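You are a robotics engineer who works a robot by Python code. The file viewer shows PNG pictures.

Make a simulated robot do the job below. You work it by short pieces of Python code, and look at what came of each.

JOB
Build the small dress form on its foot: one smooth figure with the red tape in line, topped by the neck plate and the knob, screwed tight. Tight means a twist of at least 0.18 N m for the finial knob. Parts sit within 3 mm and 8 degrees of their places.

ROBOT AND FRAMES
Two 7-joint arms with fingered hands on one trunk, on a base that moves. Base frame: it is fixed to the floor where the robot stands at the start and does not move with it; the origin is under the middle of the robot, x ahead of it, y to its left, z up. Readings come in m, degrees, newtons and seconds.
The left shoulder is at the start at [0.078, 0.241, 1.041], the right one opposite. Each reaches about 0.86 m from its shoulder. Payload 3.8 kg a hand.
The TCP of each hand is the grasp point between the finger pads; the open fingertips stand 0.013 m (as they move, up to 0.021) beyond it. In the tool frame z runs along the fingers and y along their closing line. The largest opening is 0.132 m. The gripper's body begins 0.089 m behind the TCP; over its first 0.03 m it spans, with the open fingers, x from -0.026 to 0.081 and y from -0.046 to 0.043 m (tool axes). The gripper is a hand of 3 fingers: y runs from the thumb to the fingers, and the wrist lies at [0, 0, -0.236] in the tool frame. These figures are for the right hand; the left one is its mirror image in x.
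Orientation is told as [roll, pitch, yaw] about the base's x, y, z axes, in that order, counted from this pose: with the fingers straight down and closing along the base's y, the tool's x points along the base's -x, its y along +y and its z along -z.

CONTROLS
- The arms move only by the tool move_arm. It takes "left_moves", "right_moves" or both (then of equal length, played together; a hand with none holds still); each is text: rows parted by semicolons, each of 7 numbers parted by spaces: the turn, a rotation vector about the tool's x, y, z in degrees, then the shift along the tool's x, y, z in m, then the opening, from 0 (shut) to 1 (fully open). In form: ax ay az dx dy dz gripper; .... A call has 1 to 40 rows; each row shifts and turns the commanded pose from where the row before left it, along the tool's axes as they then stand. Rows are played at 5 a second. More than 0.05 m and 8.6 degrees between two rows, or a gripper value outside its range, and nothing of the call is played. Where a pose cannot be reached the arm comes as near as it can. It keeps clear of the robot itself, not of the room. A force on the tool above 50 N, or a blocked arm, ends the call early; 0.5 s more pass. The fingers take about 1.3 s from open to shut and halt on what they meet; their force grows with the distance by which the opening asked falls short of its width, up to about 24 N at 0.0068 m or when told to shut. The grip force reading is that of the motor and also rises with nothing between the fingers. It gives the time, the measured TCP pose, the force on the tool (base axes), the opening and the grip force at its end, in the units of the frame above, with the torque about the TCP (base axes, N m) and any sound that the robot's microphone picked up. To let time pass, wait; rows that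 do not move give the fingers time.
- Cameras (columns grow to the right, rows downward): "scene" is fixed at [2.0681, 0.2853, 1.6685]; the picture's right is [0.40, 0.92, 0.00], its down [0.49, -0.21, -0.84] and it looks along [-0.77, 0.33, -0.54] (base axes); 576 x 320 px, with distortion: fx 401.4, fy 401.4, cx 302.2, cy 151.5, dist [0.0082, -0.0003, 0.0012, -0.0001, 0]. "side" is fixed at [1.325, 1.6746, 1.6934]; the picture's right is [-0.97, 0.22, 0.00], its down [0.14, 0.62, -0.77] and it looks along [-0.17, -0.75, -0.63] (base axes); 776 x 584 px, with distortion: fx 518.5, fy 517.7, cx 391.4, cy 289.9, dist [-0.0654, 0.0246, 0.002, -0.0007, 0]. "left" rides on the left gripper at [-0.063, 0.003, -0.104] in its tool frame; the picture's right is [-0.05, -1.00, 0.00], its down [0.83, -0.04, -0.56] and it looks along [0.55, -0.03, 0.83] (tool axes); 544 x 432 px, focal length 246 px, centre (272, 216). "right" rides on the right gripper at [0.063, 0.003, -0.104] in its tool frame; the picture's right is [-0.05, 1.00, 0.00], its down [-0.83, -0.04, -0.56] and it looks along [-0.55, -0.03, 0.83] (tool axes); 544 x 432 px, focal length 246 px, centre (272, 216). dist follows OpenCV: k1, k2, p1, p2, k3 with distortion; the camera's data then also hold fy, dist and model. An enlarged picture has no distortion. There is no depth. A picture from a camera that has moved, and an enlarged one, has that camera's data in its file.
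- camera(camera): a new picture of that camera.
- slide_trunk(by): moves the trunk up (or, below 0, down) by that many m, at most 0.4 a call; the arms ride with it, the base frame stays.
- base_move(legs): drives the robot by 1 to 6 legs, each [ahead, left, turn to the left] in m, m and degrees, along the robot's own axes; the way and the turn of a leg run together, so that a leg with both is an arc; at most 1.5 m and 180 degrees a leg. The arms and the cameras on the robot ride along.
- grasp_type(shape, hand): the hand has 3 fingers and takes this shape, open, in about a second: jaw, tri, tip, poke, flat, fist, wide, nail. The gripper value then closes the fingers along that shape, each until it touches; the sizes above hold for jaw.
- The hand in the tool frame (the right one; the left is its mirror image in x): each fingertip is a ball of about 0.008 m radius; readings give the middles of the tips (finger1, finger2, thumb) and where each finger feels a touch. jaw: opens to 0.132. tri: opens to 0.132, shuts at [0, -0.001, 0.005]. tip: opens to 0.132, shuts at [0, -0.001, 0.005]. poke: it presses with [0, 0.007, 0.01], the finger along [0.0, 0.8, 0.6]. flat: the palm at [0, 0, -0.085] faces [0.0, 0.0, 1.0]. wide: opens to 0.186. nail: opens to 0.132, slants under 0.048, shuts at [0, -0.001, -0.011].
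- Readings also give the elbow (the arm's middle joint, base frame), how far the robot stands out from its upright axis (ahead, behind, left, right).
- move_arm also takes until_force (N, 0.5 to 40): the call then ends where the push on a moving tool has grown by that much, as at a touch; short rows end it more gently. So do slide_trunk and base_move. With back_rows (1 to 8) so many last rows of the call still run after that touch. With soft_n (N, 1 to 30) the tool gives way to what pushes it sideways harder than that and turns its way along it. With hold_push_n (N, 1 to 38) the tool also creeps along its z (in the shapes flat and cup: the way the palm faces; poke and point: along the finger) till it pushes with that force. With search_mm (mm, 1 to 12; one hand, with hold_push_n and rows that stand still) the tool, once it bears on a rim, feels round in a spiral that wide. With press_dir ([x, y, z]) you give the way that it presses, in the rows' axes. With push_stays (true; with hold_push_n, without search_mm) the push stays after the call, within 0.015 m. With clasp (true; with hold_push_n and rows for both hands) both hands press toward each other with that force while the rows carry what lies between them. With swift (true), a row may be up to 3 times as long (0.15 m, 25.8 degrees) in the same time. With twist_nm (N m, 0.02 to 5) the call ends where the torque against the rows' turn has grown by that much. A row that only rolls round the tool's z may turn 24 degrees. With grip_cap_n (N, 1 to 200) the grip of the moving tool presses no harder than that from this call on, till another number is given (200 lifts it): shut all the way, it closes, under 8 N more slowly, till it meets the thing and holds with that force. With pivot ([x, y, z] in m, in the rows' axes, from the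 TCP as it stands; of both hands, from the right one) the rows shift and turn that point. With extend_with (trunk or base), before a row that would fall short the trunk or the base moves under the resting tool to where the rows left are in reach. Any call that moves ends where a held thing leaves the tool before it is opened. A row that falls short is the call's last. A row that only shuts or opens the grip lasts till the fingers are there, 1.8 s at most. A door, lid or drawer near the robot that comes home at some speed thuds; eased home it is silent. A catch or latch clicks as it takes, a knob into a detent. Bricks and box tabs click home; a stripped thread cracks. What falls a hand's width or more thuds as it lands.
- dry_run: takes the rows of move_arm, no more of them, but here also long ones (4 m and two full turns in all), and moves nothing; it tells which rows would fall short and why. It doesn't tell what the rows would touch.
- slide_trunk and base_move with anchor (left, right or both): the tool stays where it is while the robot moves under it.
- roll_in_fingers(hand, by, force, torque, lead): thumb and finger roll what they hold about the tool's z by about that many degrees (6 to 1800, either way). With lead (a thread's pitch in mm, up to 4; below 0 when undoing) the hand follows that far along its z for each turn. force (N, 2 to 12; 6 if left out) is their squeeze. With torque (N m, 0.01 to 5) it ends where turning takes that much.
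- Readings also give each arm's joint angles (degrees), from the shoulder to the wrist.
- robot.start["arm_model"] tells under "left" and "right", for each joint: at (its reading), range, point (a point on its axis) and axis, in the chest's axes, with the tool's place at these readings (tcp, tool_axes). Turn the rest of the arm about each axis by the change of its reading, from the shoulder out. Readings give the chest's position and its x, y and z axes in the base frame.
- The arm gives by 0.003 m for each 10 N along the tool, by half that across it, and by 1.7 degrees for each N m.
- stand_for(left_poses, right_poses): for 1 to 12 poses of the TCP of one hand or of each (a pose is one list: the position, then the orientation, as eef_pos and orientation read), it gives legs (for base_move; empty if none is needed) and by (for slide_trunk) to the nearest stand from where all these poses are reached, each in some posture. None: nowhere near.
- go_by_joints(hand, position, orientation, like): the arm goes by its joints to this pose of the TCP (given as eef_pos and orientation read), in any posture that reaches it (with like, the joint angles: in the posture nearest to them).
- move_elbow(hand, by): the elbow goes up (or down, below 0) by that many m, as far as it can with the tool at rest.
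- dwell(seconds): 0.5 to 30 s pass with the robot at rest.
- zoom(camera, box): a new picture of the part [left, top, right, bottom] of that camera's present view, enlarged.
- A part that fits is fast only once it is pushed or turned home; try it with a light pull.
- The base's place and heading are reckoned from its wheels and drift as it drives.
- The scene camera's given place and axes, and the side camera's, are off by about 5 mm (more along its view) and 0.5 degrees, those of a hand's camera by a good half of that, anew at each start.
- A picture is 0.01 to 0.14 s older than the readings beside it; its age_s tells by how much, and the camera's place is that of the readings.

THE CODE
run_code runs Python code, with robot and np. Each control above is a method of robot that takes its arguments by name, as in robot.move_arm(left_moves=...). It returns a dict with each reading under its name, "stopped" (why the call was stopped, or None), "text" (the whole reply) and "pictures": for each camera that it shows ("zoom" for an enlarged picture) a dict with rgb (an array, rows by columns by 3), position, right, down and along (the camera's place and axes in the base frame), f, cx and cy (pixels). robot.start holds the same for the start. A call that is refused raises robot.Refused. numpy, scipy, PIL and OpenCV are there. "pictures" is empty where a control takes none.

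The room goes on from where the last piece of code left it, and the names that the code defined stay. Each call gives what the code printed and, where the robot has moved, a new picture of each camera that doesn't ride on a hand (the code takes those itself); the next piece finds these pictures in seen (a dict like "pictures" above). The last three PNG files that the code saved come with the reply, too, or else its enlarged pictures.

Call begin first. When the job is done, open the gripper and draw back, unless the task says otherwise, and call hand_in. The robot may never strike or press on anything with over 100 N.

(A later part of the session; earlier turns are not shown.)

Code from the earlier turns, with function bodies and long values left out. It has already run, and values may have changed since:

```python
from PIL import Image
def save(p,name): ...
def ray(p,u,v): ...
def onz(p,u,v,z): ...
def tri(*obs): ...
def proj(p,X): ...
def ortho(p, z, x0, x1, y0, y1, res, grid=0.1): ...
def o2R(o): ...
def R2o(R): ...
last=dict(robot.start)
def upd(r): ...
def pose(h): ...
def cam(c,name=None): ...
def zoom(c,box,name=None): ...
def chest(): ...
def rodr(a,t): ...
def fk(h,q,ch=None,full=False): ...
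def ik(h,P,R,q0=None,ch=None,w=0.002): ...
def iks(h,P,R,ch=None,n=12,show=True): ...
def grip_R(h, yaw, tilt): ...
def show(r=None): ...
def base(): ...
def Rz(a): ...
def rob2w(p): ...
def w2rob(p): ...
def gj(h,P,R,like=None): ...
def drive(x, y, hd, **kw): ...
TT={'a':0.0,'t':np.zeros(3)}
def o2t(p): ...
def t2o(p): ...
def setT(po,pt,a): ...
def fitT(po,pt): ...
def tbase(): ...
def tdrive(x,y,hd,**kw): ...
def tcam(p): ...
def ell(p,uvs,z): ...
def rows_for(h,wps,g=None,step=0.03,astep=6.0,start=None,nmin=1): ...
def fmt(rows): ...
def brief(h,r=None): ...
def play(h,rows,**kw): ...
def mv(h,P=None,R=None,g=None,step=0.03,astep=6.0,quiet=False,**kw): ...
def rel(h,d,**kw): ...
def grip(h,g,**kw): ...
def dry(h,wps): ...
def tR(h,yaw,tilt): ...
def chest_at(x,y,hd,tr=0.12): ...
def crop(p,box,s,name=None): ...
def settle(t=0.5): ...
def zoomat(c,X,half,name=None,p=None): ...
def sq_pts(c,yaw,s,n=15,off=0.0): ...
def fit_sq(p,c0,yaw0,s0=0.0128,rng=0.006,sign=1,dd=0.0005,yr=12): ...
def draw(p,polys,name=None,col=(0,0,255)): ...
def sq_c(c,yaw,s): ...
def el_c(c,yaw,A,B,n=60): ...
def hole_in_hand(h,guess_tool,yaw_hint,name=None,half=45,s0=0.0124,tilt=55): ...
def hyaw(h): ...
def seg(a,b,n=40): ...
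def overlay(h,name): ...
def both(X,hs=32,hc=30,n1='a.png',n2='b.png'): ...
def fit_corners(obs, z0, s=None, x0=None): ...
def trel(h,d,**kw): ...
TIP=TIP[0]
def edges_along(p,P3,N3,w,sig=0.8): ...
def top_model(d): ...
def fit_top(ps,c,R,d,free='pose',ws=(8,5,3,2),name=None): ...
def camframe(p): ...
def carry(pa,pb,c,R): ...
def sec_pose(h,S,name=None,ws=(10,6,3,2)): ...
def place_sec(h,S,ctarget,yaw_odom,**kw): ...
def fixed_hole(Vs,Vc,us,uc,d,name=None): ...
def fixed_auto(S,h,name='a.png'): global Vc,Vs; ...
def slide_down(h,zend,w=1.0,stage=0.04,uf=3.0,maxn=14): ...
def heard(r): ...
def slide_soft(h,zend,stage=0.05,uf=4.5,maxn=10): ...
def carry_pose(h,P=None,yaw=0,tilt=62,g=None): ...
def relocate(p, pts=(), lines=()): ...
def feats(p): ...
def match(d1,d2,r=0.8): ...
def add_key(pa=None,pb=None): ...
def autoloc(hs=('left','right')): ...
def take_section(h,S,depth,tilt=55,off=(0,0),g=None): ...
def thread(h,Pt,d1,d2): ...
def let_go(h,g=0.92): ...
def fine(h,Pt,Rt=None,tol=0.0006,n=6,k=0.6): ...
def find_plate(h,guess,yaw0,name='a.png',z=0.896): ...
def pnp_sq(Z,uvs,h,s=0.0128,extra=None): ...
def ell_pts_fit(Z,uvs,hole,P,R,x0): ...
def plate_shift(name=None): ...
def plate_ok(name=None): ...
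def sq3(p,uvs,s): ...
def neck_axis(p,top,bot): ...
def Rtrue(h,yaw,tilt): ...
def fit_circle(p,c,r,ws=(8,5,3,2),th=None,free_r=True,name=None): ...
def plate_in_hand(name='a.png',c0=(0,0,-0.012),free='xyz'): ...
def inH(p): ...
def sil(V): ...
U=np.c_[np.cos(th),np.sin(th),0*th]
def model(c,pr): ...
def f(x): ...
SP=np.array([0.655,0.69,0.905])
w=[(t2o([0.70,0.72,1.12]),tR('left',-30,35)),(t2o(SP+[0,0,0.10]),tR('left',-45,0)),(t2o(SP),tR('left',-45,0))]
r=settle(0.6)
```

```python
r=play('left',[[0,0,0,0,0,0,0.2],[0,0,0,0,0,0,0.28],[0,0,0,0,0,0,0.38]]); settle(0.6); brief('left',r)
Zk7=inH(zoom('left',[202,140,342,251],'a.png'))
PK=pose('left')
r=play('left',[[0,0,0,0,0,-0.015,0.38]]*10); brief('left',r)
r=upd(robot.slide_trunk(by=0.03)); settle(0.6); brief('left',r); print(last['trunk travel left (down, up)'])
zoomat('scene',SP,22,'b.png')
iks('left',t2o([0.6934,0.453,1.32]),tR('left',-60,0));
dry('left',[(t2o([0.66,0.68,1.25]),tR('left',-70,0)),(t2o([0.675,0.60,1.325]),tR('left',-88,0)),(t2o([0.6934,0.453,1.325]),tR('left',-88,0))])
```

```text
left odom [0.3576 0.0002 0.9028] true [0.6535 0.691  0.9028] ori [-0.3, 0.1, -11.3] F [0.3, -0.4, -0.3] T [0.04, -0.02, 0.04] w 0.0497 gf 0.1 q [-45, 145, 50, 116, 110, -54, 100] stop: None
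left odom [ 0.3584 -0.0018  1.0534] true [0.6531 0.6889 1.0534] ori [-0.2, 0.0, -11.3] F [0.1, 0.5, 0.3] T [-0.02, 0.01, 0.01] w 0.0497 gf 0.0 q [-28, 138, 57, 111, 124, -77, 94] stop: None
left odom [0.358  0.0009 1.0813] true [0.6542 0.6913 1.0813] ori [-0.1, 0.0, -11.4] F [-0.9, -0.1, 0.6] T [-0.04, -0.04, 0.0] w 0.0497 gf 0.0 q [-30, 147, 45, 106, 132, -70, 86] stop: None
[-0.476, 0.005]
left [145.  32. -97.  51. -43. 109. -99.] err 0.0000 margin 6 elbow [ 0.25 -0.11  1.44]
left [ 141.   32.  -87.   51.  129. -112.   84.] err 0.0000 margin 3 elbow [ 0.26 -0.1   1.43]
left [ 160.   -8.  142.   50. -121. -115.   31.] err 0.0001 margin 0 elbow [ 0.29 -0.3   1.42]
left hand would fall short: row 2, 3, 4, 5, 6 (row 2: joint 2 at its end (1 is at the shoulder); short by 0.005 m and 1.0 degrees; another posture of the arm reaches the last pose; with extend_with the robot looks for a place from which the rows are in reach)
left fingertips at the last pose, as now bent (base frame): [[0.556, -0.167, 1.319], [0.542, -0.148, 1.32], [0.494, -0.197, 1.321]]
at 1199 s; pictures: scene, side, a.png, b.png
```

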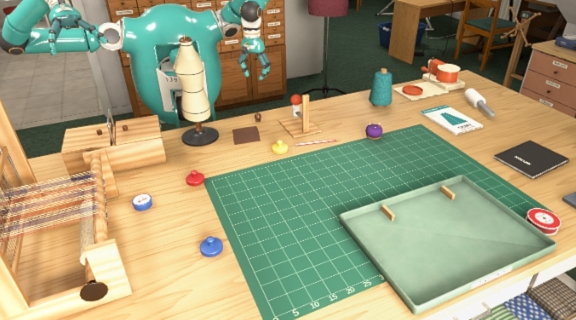

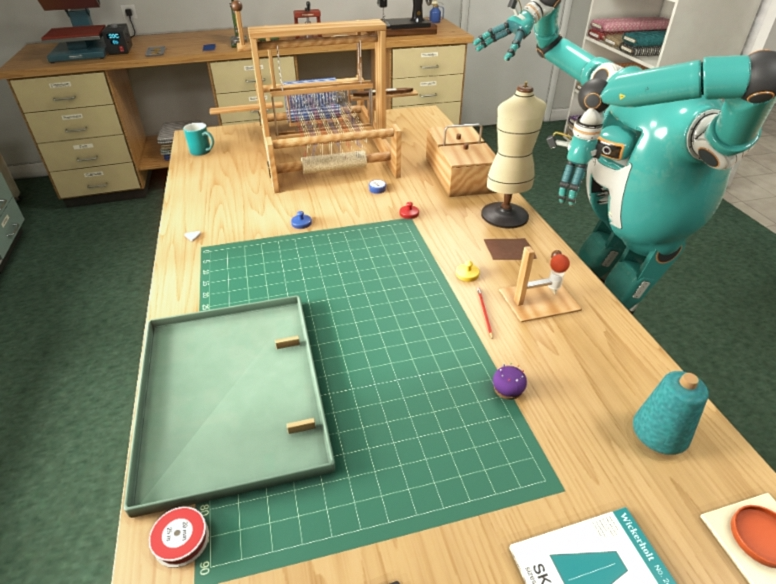

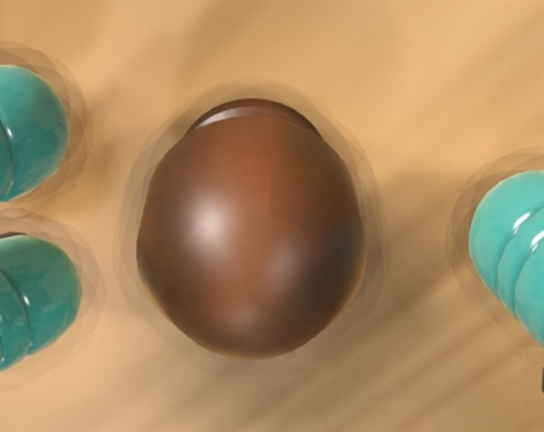

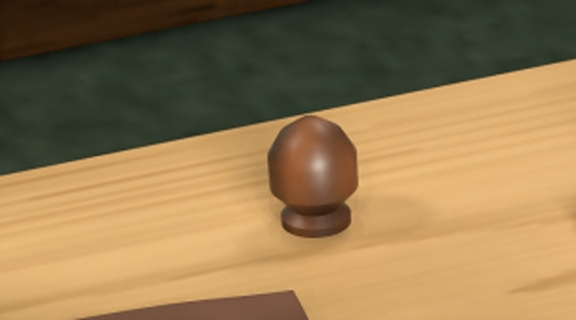

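```python
Pw=t2o([0.66,0.86,1.20]); Rw=tR('left',-20,45)
mv('left',t2o([0.65,0.76,1.15]),tR('left',-35,20),g=0.38)
mv('left',Pw,Rw); settle(0.5)
q0=np.array(last['left_joint angles'])
q1,e,m=ik('left',Pw,Rw,np.array([125,105,-96,119,106,-69,111.])); print(q0,np.round(q1),e,m)
for t in np.linspace(0,1,7):
    o=fk('left',q0+(q1-q0)*t,None,True); print(round(t,2),o2t(o[0]),'elbow',o2t(o[2][3]))
```

```text
left odom [0.3174 0.0564 1.1498] true [0.651  0.76   1.1498] ori [-0.1, -19.8, -1.1] F [0.3, -0.2, 0.2] T [0.01, -0.01, -0.02] w 0.0497 gf 0.1 q [-18, 120, 46, 112, 122, -74, 92] stop: None
left odom [0.27   0.1452 1.2006] true [0.6604 0.8603 1.2006] ori [0.1, -45.4, 13.0] F [0.0, 1.1, 0.1] T [0.03, 0.01, 0.01] w 0.0497 gf 0.0 q [-10, 91, 54, 115, 102, -76, 98] stop: None
[ -9.9  90.9  53.7 115.4 102.5 -76.6  97.6] [104. 126. -76. 121. 115. -58.  90.] 1.4413101792877586e-05 20.837107674530003
0.0 [0.6599 0.8613 1.2005] elbow [0.2712 1.0159 1.2037]
0.17 [0.6813 0.807  1.1932] elbow [0.3079 1.01   1.2297]
0.33 [0.6902 0.7802 1.1913] elbow [0.3228 1.001  1.2632]
0.5 [0.6915 0.7814 1.1946] elbow [0.3157 0.9926 1.294 ]
0.67 [0.6862 0.8035 1.2014] elbow [0.2909 0.9875 1.3126]
0.83 [0.6744 0.8344 1.2057] elbow [0.2566 0.9869 1.3122]
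1.0 [0.66 0.86 1.2 ] elbow [0.2235 0.99   1.2896]
at 1202 s; pictures: scene, side
```

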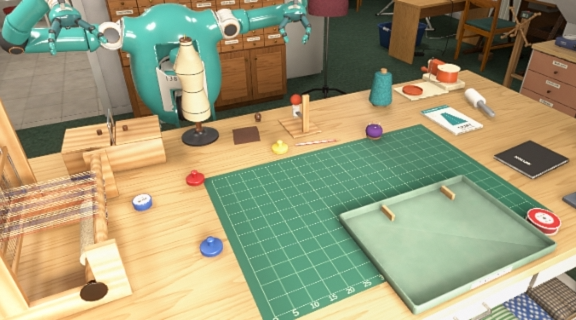

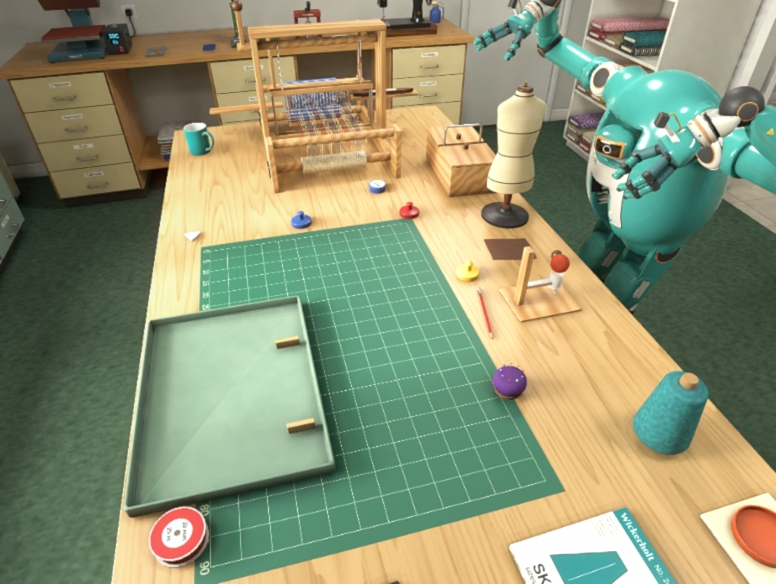

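```python
r=gj('left',Pw,Rw,q1); brief('left',r)
w=[(t2o([0.66,0.72,1.24]),tR('left',-35,15)),(t2o([0.67,0.64,1.32]),tR('left',-60,0)),(t2o([0.6934,0.453,1.32]),tR('left',-60,0))]
d=dry('left',w)
if 'every row' in d['text']:
    mv('left',*w[0]); mv('left',*w[1]); settle(0.4)
    if pose('left')[0][2]>1.312:
        mv('left',*w[2],step=0.02); settle(1.0)
        Za=zoom('left',[212,110,332,205],'a.png'); PA=pose('left')
        print(robot.dry_run(left_moves='0 0 -50 0 0 0 0.38; 0 0 100 0 0 0 0.38; 0 0 100 0 0 0 0.38; 0 0 100 0 0 0 0.38')['text'])
```

```text
left odom [0.2705 0.147  1.1997] true [0.6618 0.8615 1.1997] ori [0.0, -44.9, 13.4] F [0.2, -0.5, 0.5] T [-0.01, 0.01, 0.01] w 0.0497 gf 0.0 q [100, 127, -73, 120, 117, -57, 89] stop: None
every row is in reach
left fingertips at the last pose, as now bent (base frame): [[0.547, -0.154, 1.315], [0.526, -0.143, 1.316], [0.507, -0.209, 1.317]]
left odom [0.3456 0.0246 1.2411] true [0.657  0.718  1.2411] ori [0.0, -15.0, -1.5] F [-0.2, 1.2, -0.1] T [-0.01, 0.01, -0.05] w 0.0497 gf 0.2 q [109, 87, -59, 105, 117, -102, 106] stop: None
   MISS [-0.0014 -0.0034  0.0011] 0.0
left odom [ 0.3994 -0.0311  1.3202] true [0.6711 0.6418 1.3202] ori [0.1, -0.1, -26.6] F [-0.6, 0.2, -0.4] T [0.0, 0.0, -0.03] w 0.0497 gf 0.1 q [135, 63, -82, 77, 125, -116, 81] stop: None
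Traceback (most recent call last):
  File "code176", line 5, in <module>
    mv('left',*w[0]); mv('left',*w[1]); settle(0.4)
                                        ~~~~~~^^^^^
  File "code34", line 2, in settle
    def settle(t=0.5): return upd(robot.dwell(seconds=t))
                                  ~~~~~~~~~~~^^^^^^^^^^^
Refused: 0.4 is not a number from 0.5 to 30
at 1210 s; pictures: scene, side
```

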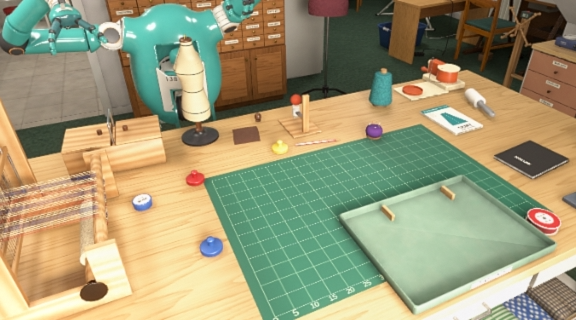

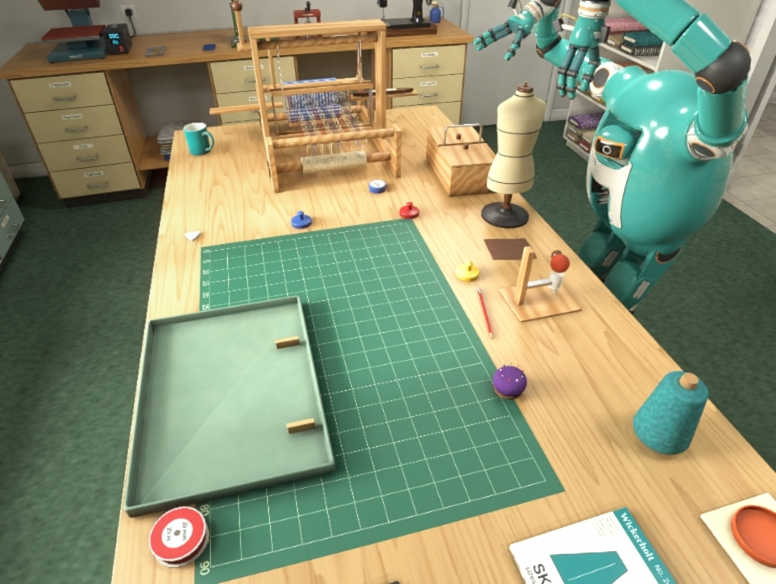

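```python
settle(0.5)
mv('left',*w[2],step=0.02); settle(1.0)
Za=zoom('left',[212,110,332,205],'a.png'); PA=pose('left'); print(PA[0])
print(robot.dry_run(left_moves='0 0 -50 0 0 0 0.38; 0 0 100 0 0 0 0.38; 0 0 100 0 0 0 0.38; 0 0 100 0 0 0 0.38')['text'])
```

```text
left odom [ 0.523  -0.1774  1.3209] true [0.6936 0.4516 1.3209] ori [0.1, -0.1, -26.6] F [-0.4, -0.2, 0.1] T [0.02, 0.02, 0.03] w 0.0497 gf 0.0 q [146, 32, -93, 50, 134, -111, 83] stop: None
[ 0.523  -0.1775  1.3208]
every row is in reach
left fingertips at the last pose, as now bent (base frame): [[0.491, -0.161, 1.313], [0.488, -0.185, 1.314], [0.556, -0.181, 1.316]]
at 1214 s; pictures: scene, side, a.png
```

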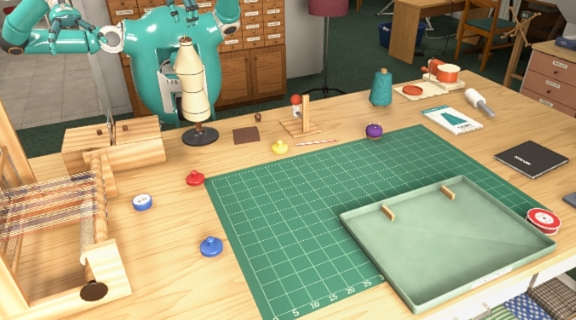

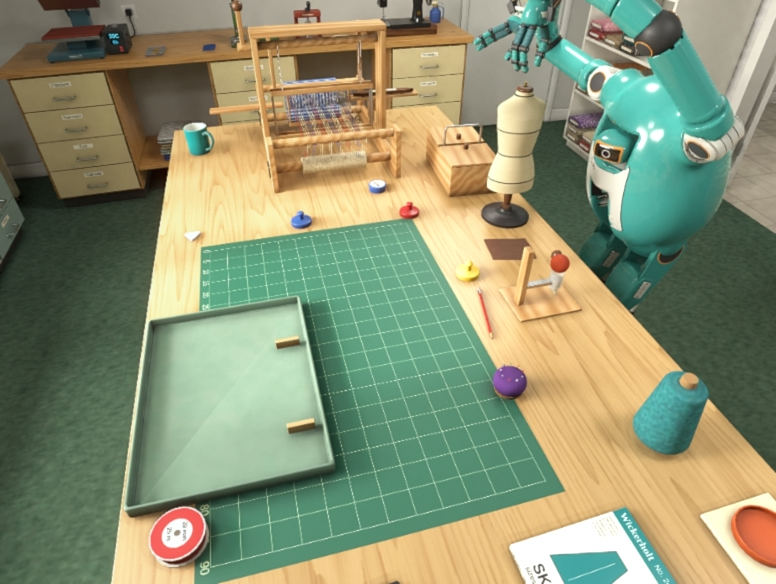

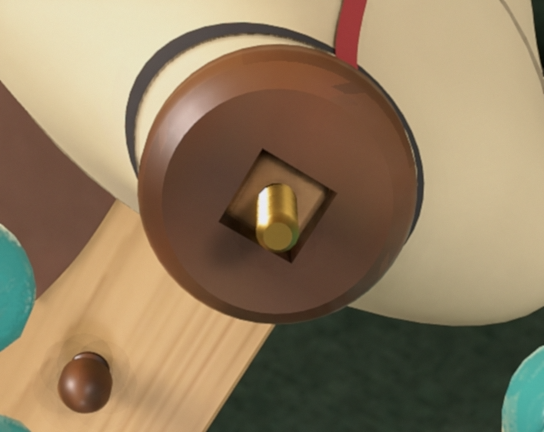

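```python
def plateH(c0,name=None,box=[202,115,342,226]):
    Z=inH(zoom('left',box)); yw=(2-TT['a'])-hyaw('left')
    c=np.array(c0,float)
    c,Rq,d=fit_top(Z,c,Rz(yw),[0.0345,0.0345,0.0127,0],free='xyz',ws=(14,8,5,3,2),name=name)
    return c,np.degrees(np.arctan2(Rq[1,0],Rq[0,0]))+hyaw('left'),Z
zt=1.265-PA[0][2]
c0=np.mean([onz(inH(Za),*u,zt) for u in((263,149),(337,193),(291,263),(220,220))],0); print(c0, onz(inH(Za),278,236,zt+0.014))
play('left',[[0,0,0,-c0[0],c0[1],0.010,0.38],[0,0,0,0,0,0.008,0.38]]+[[0,0,-15,0,0,0,0.38]]*4); settle(1.0)
obs=[]
for i in range(5):
    P,R=pose('left')
    c,yw,Z=plateH([0,0,1.265-P[2]],name='abc'[i//2]+'.png'); obs.append((hyaw('left'),c,P,yw)); print(round(hyaw('left')),c,round(yw,1),P,last['left_orientation'],last['left_joint angles'])
    if i<4: r=play('left',[[0,0,18,0,0,0,0.38]]*4); settle(1.0)
```

```text
[ 0.0052 -0.0008 -0.0558] [ 0.0062 -0.0008 -0.0418]
fit: inliers 65/117 med 0.55
34 [ 0.0019  0.0017 -0.033 ] 33.7 [ 0.5282 -0.1806  1.3015] [-0.1, 0.2, 33.5] [147.7, 31.9, -104.2, 54.2, 142.1, -103.8, 140.4]
fit: inliers 58/111 med 0.59
-38 [ 0.0034 -0.0014 -0.0322] 36.7 [ 0.5271 -0.1781  1.3014] [-0.1, -0.1, -38.4] [146.8, 33.7, -96.5, 55.2, 136.5, -106.6, 72.1]
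fit: inliers 63/112 med 0.64
-110 [ 0.0037 -0.0007 -0.0309] 36.1 [ 0.5266 -0.1802  1.2999] [0.1, -0.2, -110.2] [141.8, 33.8, -84.3, 55.5, 127.8, -110.7, 4.5]
fit: inliers 61/121 med 0.69
-182 [ 0.0049 -0.0002 -0.0318] -327.1 [ 0.5291 -0.1794  1.3011] [0.1, 0.2, 177.7] [137.3, 33.0, -78.8, 55.3, 123.2, -112.3, -66.3]
fit: inliers 55/120 med 0.77
-254 [ 0.0038  0.0005 -0.0325] -325.6 [ 0.5275 -0.1799  1.3023] [0.1, -0.2, 105.5] [136.3, 32.2, -79.0, 54.4, 122.9, -112.6, -139.1]
at 1227 s; pictures: scene, side, a.png, b.png, c.png
```

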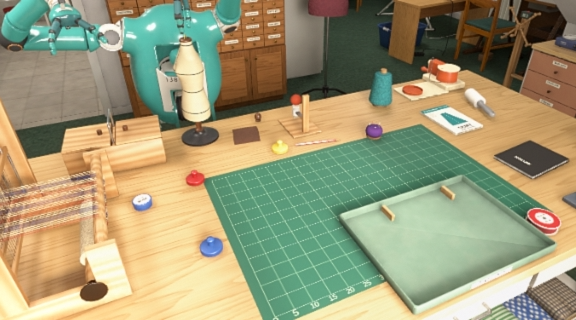

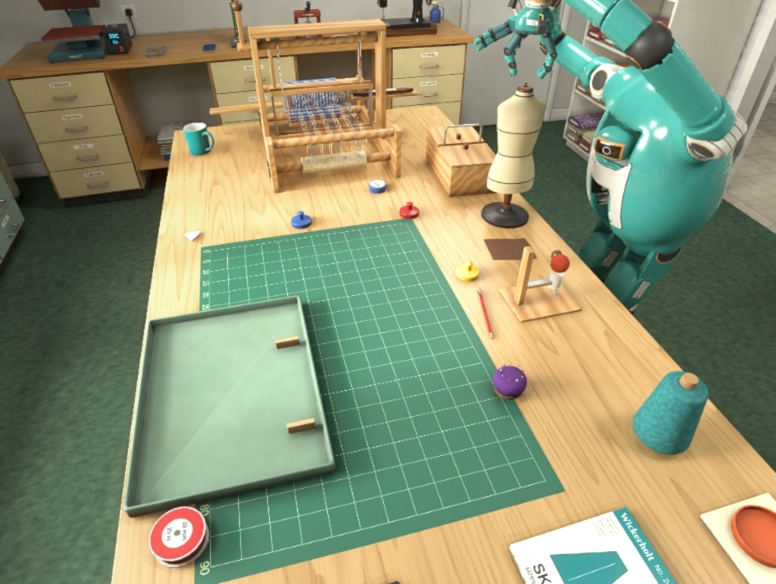

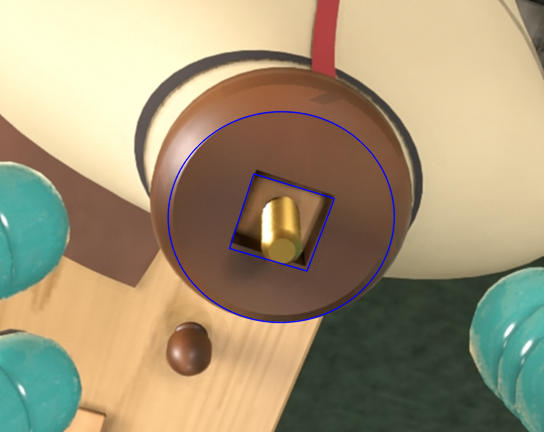

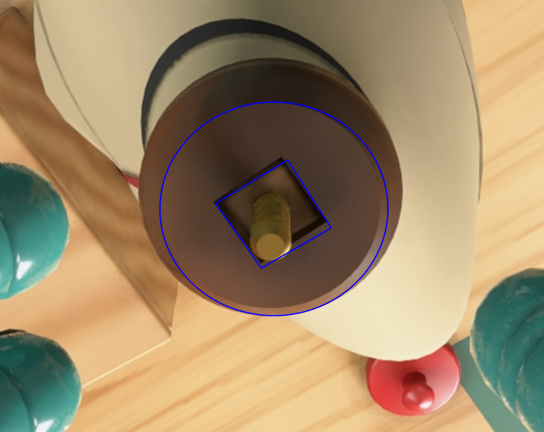

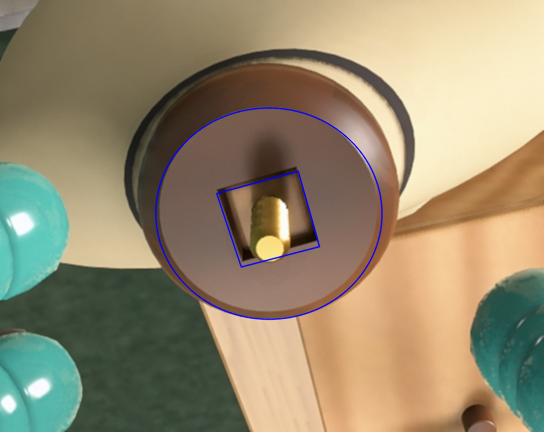

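```python
print('axis in H',onz(Z,275,247,-0.0223))
STUD=np.r_[np.mean([o[2][:2] for o in obs],0),1.279]; print(STUD,o2t(STUD))
play('left',[[0,0,0,0,0,-0.016,0.38]]+[[0,0,-20,0,0,0,0.38]]*11); settle(0.5); brief('left')
mv('left',t2o([0.67,0.64,1.31]),tR('left',-60,0))
mv('left',np.r_[PK[0][:2],1.12],PK[1])
mv('left',np.r_[PK[0][:2],0.95],PK[1],step=0.02); settle(1.0); print(pose('left')[0])
Zk=inH(zoom('left',[202,110,342,221],'a.png'))
```

```text
axis in H [ 0.0041 -0.0005 -0.0223]
[ 0.5277 -0.1796  1.279 ] [0.6963 0.4472 1.279 ]
left odom [ 0.5278 -0.1801  1.3164] true [0.6961 0.4467 1.3164] ori [0.0, -0.2, -34.4] F [-0.2, -0.5, 0.9] T [0.02, 0.0, 0.0] w 0.0498 gf 0.0 q [150, 30, -108, 50, 146, -105, 70] stop: None
left odom [ 0.3989 -0.0335  1.3163] true [0.6694 0.6401 1.3163] ori [0.2, -0.1, -26.9] F [-0.1, 0.5, 0.2] T [-0.04, -0.03, 0.01] w 0.0498 gf 0.1 q [155, 61, -114, 78, 139, -104, 70] stop: None
   MISS [-0.0006 -0.0003  0.0063] 0.4
left odom [0.353  0.0004 1.1176] true [0.6498 0.6937 1.1176] ori [-0.5, 0.4, -10.9] F [0.5, 0.2, -0.1] T [-0.04, 0.03, -0.02] w 0.0498 gf 0.1 q [144, 78, -120, 112, 124, -80, 94] stop: None
   MISS [-0.0046  0.0002 -0.0024] 0.5
left odom [0.3603 0.0006 0.9491] true [0.656  0.6898 0.9491] ori [-0.2, 0.0, -11.4] F [-0.3, -1.3, 0.0] T [-0.02, -0.03, -0.01] w 0.0498 gf 0.0 q [127, 73, -125, 120, 107, -57, 102] stop: None
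[0.3608 0.0009 0.9495]
at 1238 s; pictures: scene, side, a.png
```

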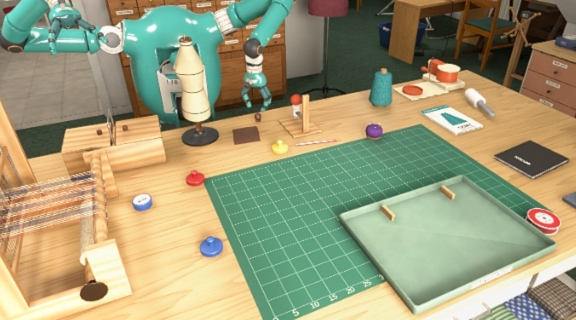

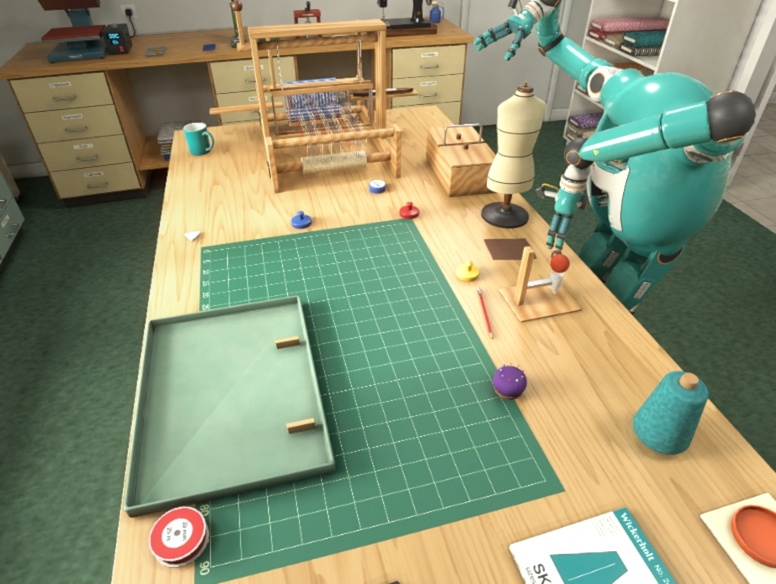

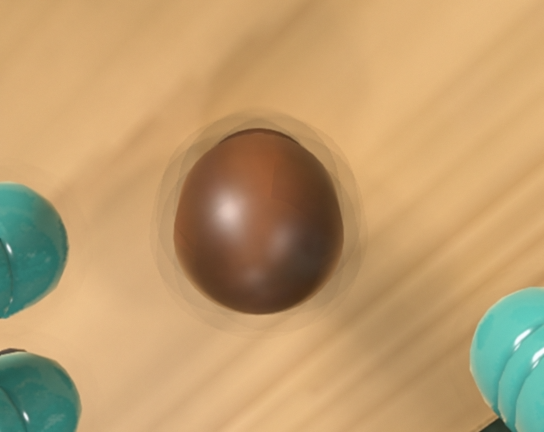

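```python
kh=onz(Zk,258.5,234,-0.049); print(kh,169/Zk['f']*((kh-Zk['position'])@Zk['along']))
d=kh-np.array([0.0025,0.001,0])
r=play('left',[[0,0,0,-d[0],d[1],0.005,0.38]]+[[0,0,0,0,0,0.005,0.38]]*9,until_force=3); settle(1.0); brief('left',r); print(pose('left')[0])
Zk3=inH(zoom('left',[202,140,342,251],'a.png'))
zoomat('scene',SP,22,'b.png')
```

```text
[-0.0025  0.0019 -0.049 ] 0.02886617816146177
left odom [0.3545 0.0007 0.9005] true [0.6512 0.6931 0.9005] ori [-0.4, 0.1, -11.5] F [0.2, 0.1, 0.2] T [-0.01, 0.0, 0.02] w 0.0498 gf 0.0 q [117, 70, -124, 118, 99, -53, 106] stop: None
[0.3545 0.0007 0.9005]
at 1241 s; pictures: scene, side, a.png, b.png
```

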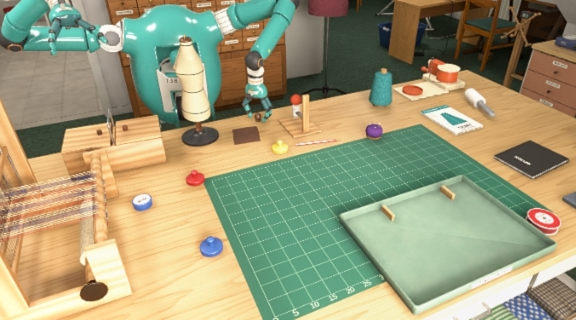

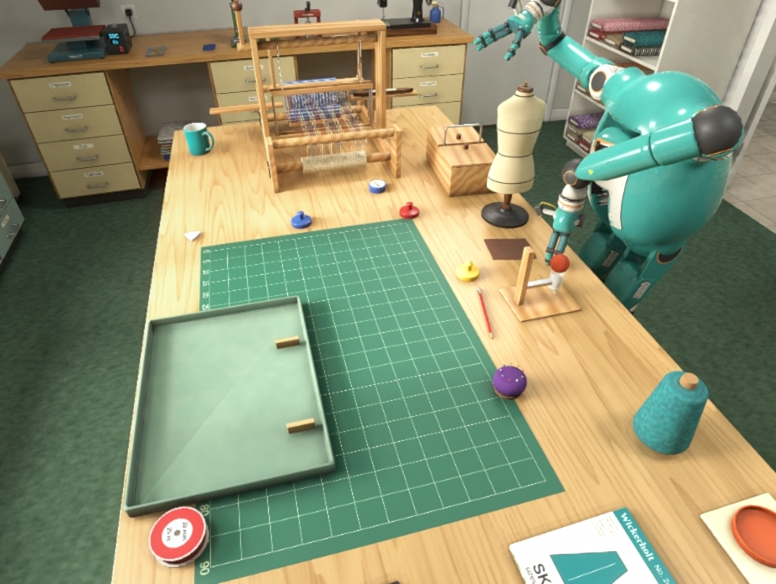

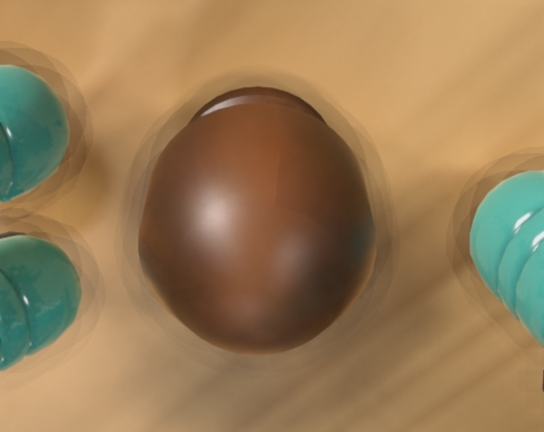

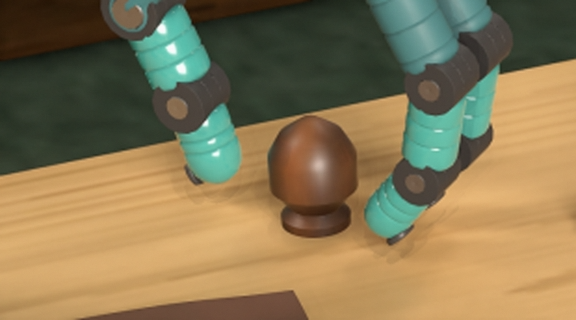

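```python
print([onz(Zk3,257,241,z) for z in (0,0.002,0.004)])
r=play('left',[[0,0,0,0,0,0,0.3],[0,0,0,0,0,0,0.26]],grip_cap_n=7)
r=play('left',[[0,0,0,0,0,0,0]]*3,grip_cap_n=7); r=settle(0.5); brief('left',r)
print(r['left_fingertips'],r.get('left_touch'))
Zk4=inH(zoom('left',[202,140,342,251],'a.png')); PG=pose('left')
r=play('left',[[0,0,0,0,0,-0.008,0]]*5); r=settle(0.6); brief('left',r)
print(r['left_fingertips'],r.get('left_touch'))
Zk5=inH(zoom('left',[202,140,342,251],'b.png'))
zoomat('scene',SP+[0,0,0.04],22,'c.png')
```

```text
[array([0.0019, 0.0017, 0.    ]), array([0.003 , 0.0018, 0.002 ]), array([0.0042, 0.0018, 0.004 ])]
left odom [0.3545 0.0007 0.9005] true [0.6512 0.6931 0.9005] ori [-0.4, 0.1, -11.5] F [-0.4, 0.0, 0.5] T [-0.02, 0.01, 0.05] w 0.0187 gf 4.7 q [117, 70, -124, 118, 99, -53, 106] stop: None
[[-0.0115, 0.0197, 0.005], [0.0116, 0.0171, 0.005], [0.0008, -0.0182, 0.0037]] [[-0.0083, 0.0141, 0.0049], [0.0073, 0.0135, 0.0043], [0.0003, -0.0111, 0.0048]]
left odom [0.3547 0.001  0.94  ] true [0.6515 0.6933 0.94  ] ori [-0.4, 0.1, -11.5] F [-0.4, -0.5, 0.9] T [0.01, 0.01, -0.02] w 0.0187 gf 4.7 q [121, 73, -121, 119, 104, -58, 104] stop: None
[[-0.0115, 0.0197, 0.005], [0.0116, 0.0171, 0.005], [0.0008, -0.0182, 0.0037]] [[-0.0076, 0.014, 0.0048], [0.0069, 0.0127, 0.0032], [-0.0009, -0.0109, 0.0041]]
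at 1247 s; pictures: scene, side, a.png, b.png, c.png
```

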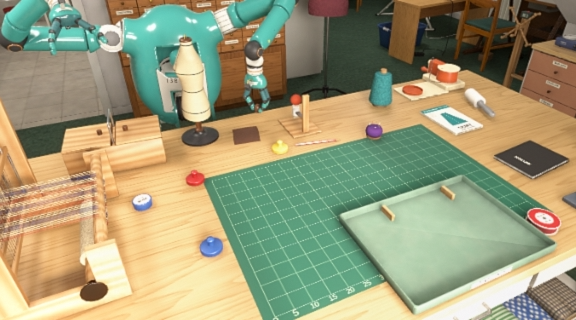

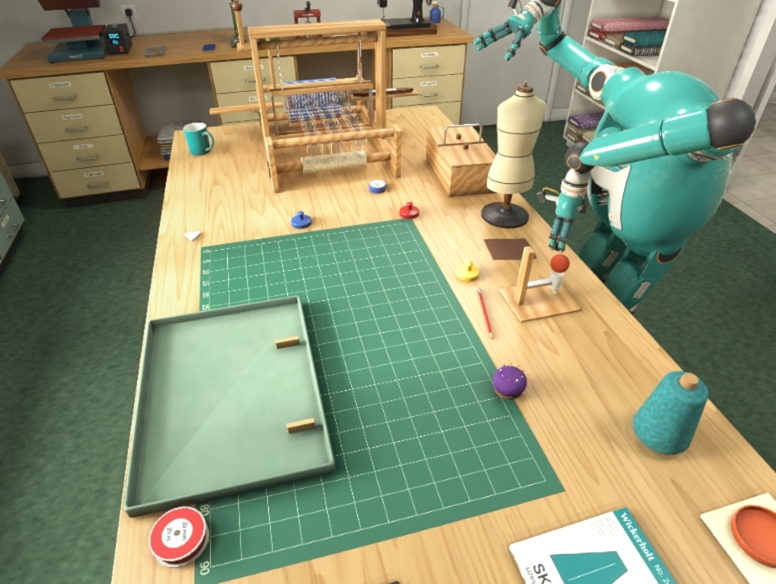

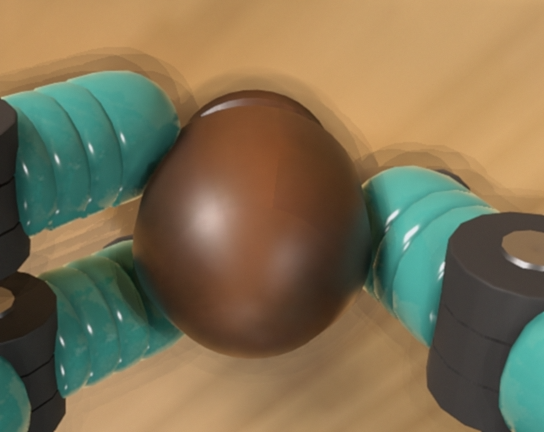

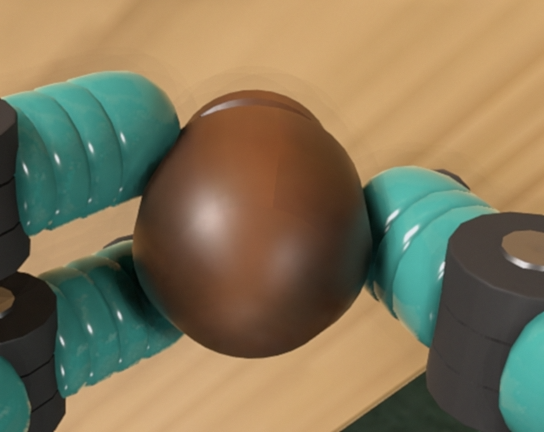

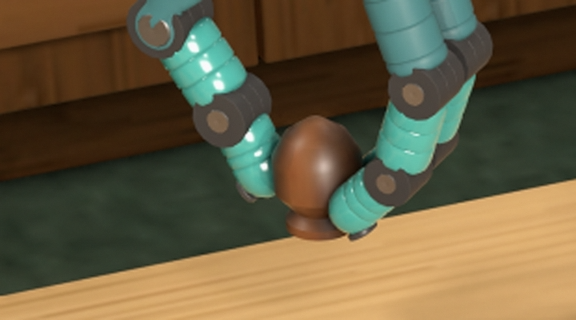

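```python
Rk=tR('left',15,0)
mv('left',t2o([0.655,0.69,1.12]),tR('left',-30,0),step=0.02)
mv('left',t2o([0.665,0.65,1.25]),tR('left',-10,0),step=0.02,astep=4)
mv('left',t2o([0.68,0.58,1.315]),Rk,step=0.015,astep=4); settle(0.6)
print(pose('left')[0])
if pose('left')[0][2]>1.308:
    off=Rk@np.array([-0.001,0.0023,0])
    mv('left',np.r_[STUD[:2]-off[:2],1.311],Rk,step=0.012); settle(1.0)
print(pose('left')[0])
Zk6=inH(zoom('left',[202,110,342,251-30],'a.png'))
Vs=zoomat('side',TIP+[0,0,0.005],25,'b.png'); Vc=zoomat('scene',TIP+[0,0,0.005],24,'c.png')
```

```text
left odom [0.3605 0.     1.1204] true [0.6558 0.6892 1.1204] ori [0.1, 0.0, 3.7] F [0.1, -0.4, -0.4] T [-0.02, -0.02, 0.01] w 0.0179 gf 5.0 q [134, 77, -111, 110, 121, -82, 110] stop: None
left odom [ 0.3877 -0.0278  1.2487] true [0.6632 0.651  1.2487] ori [0.1, 0.0, 23.7] F [-0.7, -0.4, -0.4] T [-0.02, 0.0, -0.01] w 0.0178 gf 4.9 q [144, 68, -108, 92, 132, -97, 127] stop: None
left odom [ 0.4423 -0.0797  1.3164] true [0.6801 0.5776 1.3164] ori [0.0, -0.1, 48.0] F [-0.1, -0.4, 0.2] T [0.0, 0.01, 0.01] w 0.0178 gf 5.1 q [149, 52, -109, 72, 140, -103, 149] stop: None
[ 0.4424 -0.0793  1.3161]
left odom [ 0.5272 -0.1791  1.3101] true [0.6961 0.4479 1.3101] ori [0.0, 0.0, 48.9] F [0.0, 0.0, -0.3] T [0.01, -0.01, -0.01] w 0.0178 gf 4.9 q [145, 30, -105, 51, 143, -104, 154] stop: None
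   MISS [-0.0016  0.0028 -0.0009] 0.4
[ 0.5271 -0.179   1.3101]
at 1257 s; pictures: scene, side, a.png, b.png, c.png
```

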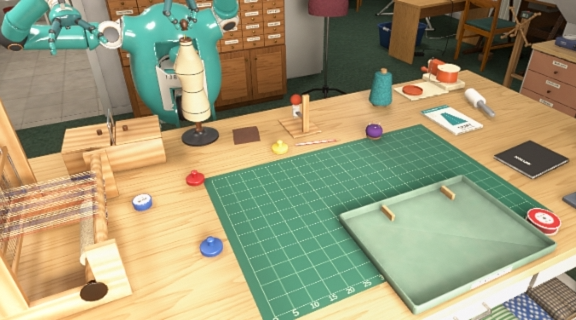

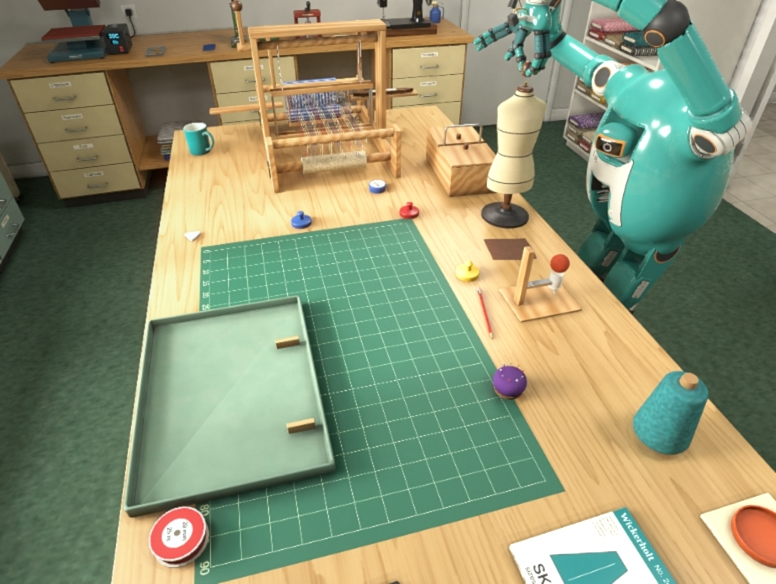

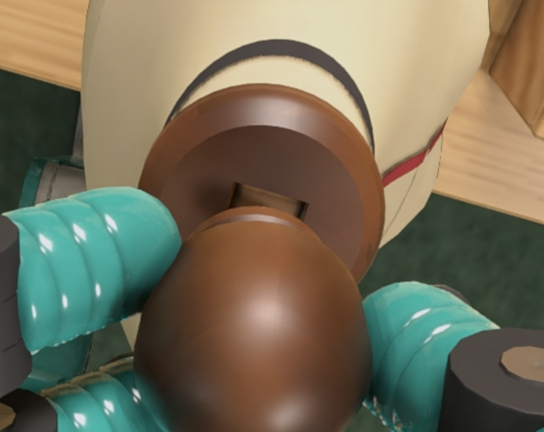

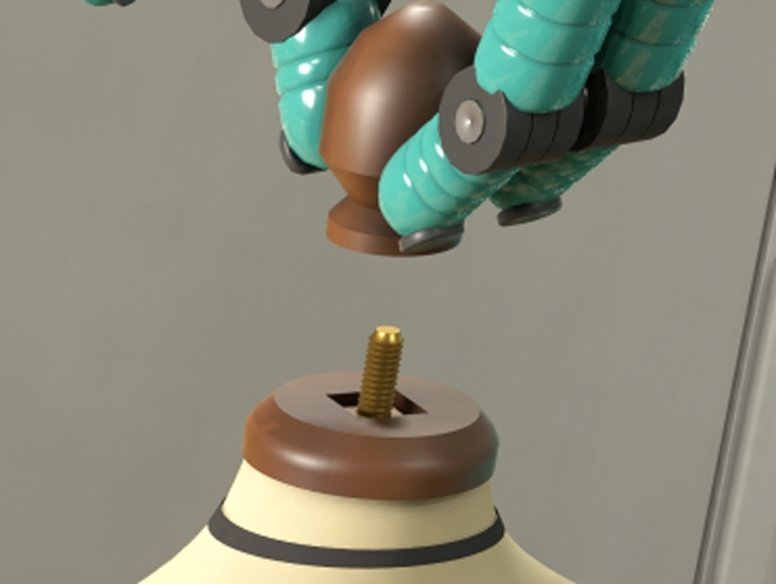

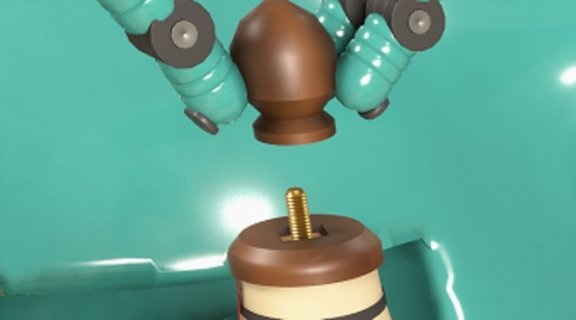

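```python
Vs=zoomat('side',TIP+[0,0,0.022],25,'b.png'); Vc=zoomat('scene',TIP+[0,0,0.022],24,'c.png')
def up(V,box,name,k=3):
    im=Image.fromarray(np.asarray(V['rgb']).astype(np.uint8)).crop(box); im.resize((im.width*k,im.height*k),Image.BICUBIC).save(name)
up(Vc,(190,20,400,280),'a.png',3)
```

```text
at 1257 s; pictures: b.png, c.png, a.png
```

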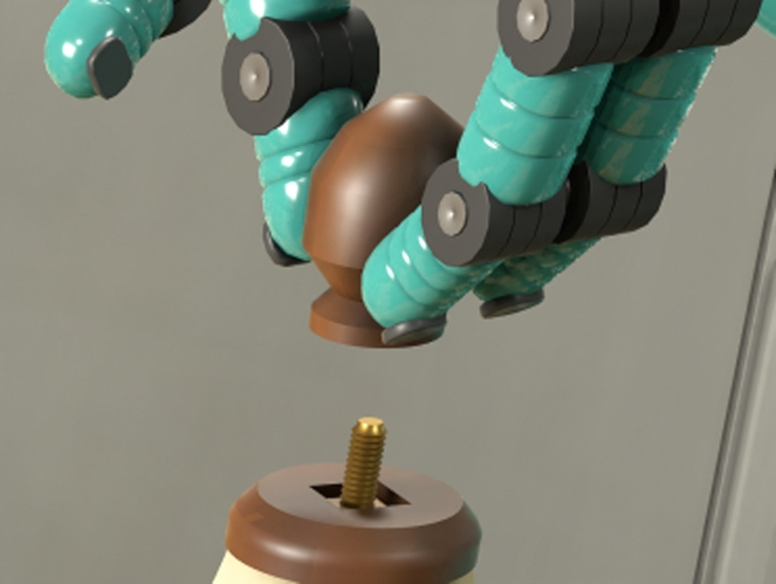

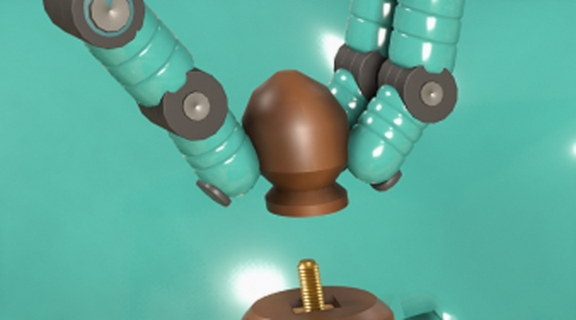

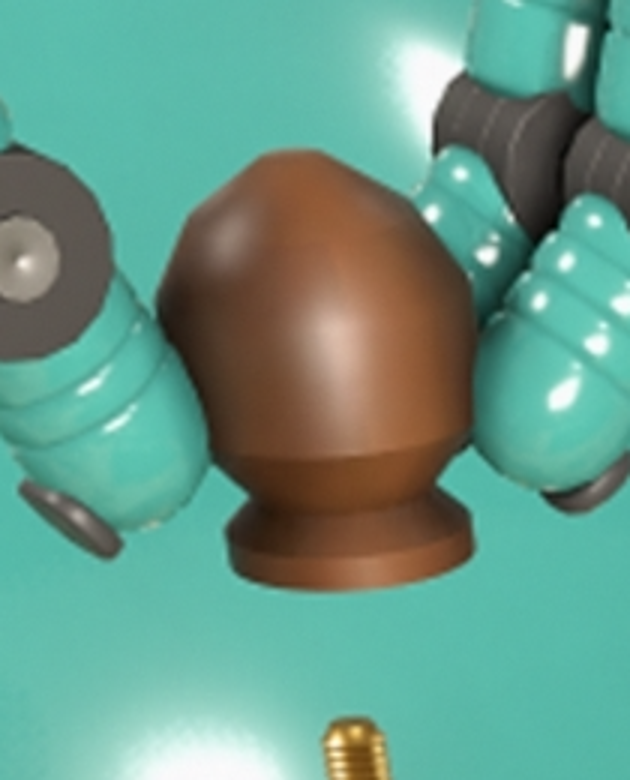

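```python
S_,e1=tri((Vs,370.5,421),(Vc,307.7,260.3)); B_,e2=tri((Vs,376.5,326.5),(Vc,307.8,205.5)); A_,e3=tri((Vs,409,97),(Vc,288,71))
print(S_,e1,B_-S_,e2,A_-B_,e3); ax=(A_-B_); print('tilt deg',np.degrees(ax[:2]/ax[2]))
# stud lean, from its foot in the plate
F_,e4=tri((Vs,358,503),(Vc,313,309)); print(S_-F_)
P,R=pose('left'); print('delta in tool',R.T@(Rz(-TT['a'])@(S_-B_)))
draw(Vs,[B_+0.011*U-(S_-onz(Vs,370.5,421,S_[2]))],'b.png'); draw(Vc,[B_+0.011*U-(S_-onz(Vc,307.7,260.3,S_[2]))],'c.png')
```

```text
[0.6936 0.4532 1.2813] [0.0021, 0.0021] [0.0027 0.0019 0.0157] [0.0023, 0.0023] [0.0009 0.0003 0.0362] [0.0023, 0.0023]
tilt deg [1.4215 0.4277]
[0.0004 0.0006 0.0136]
delta in tool [ 0.0031 -0.0011  0.0157]
at 1257 s; pictures: b.png, c.png
```

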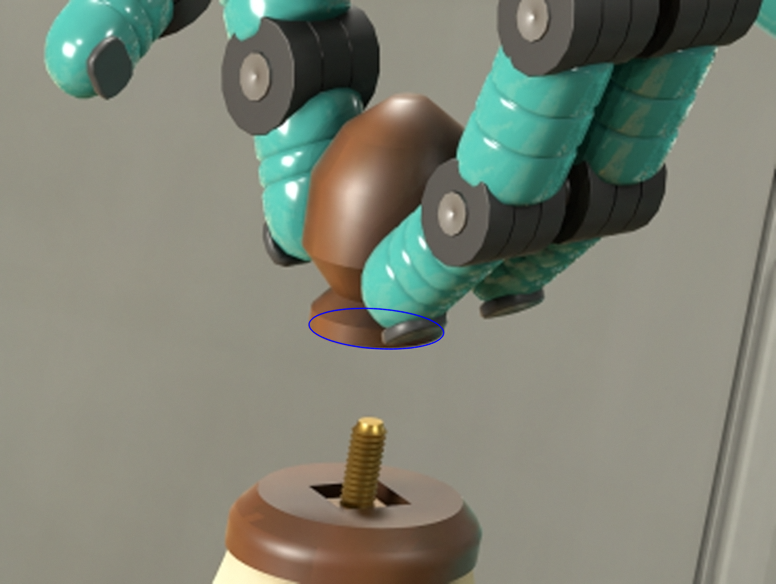

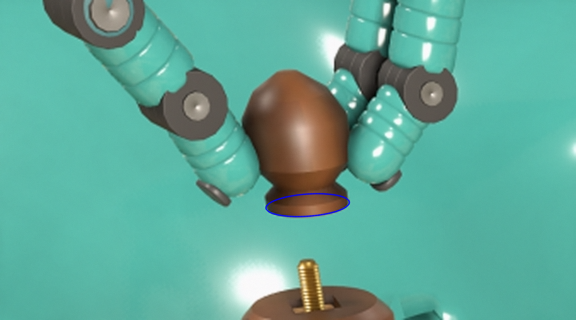

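```python
r=play('left',[[0,0,0,0.003,-0.0011,0.005,0],[0,0,0,0,0,0.005,0]]); settle(1.0); print(pose('left')[0])
Vs=zoomat('side',TIP+[0,0,0.010],18,'b.png'); Vc=zoomat('scene',TIP+[0,0,0.010],18,'c.png')
up(Vc,(188,60,388,260),'a.png',4)
print(Vs['f'],Vc['f'])
```

```text
[ 0.5286 -0.1827  1.3001]
7882.0 6040.2
at 1259 s; pictures: scene, side, b.png, c.png, a.png
```

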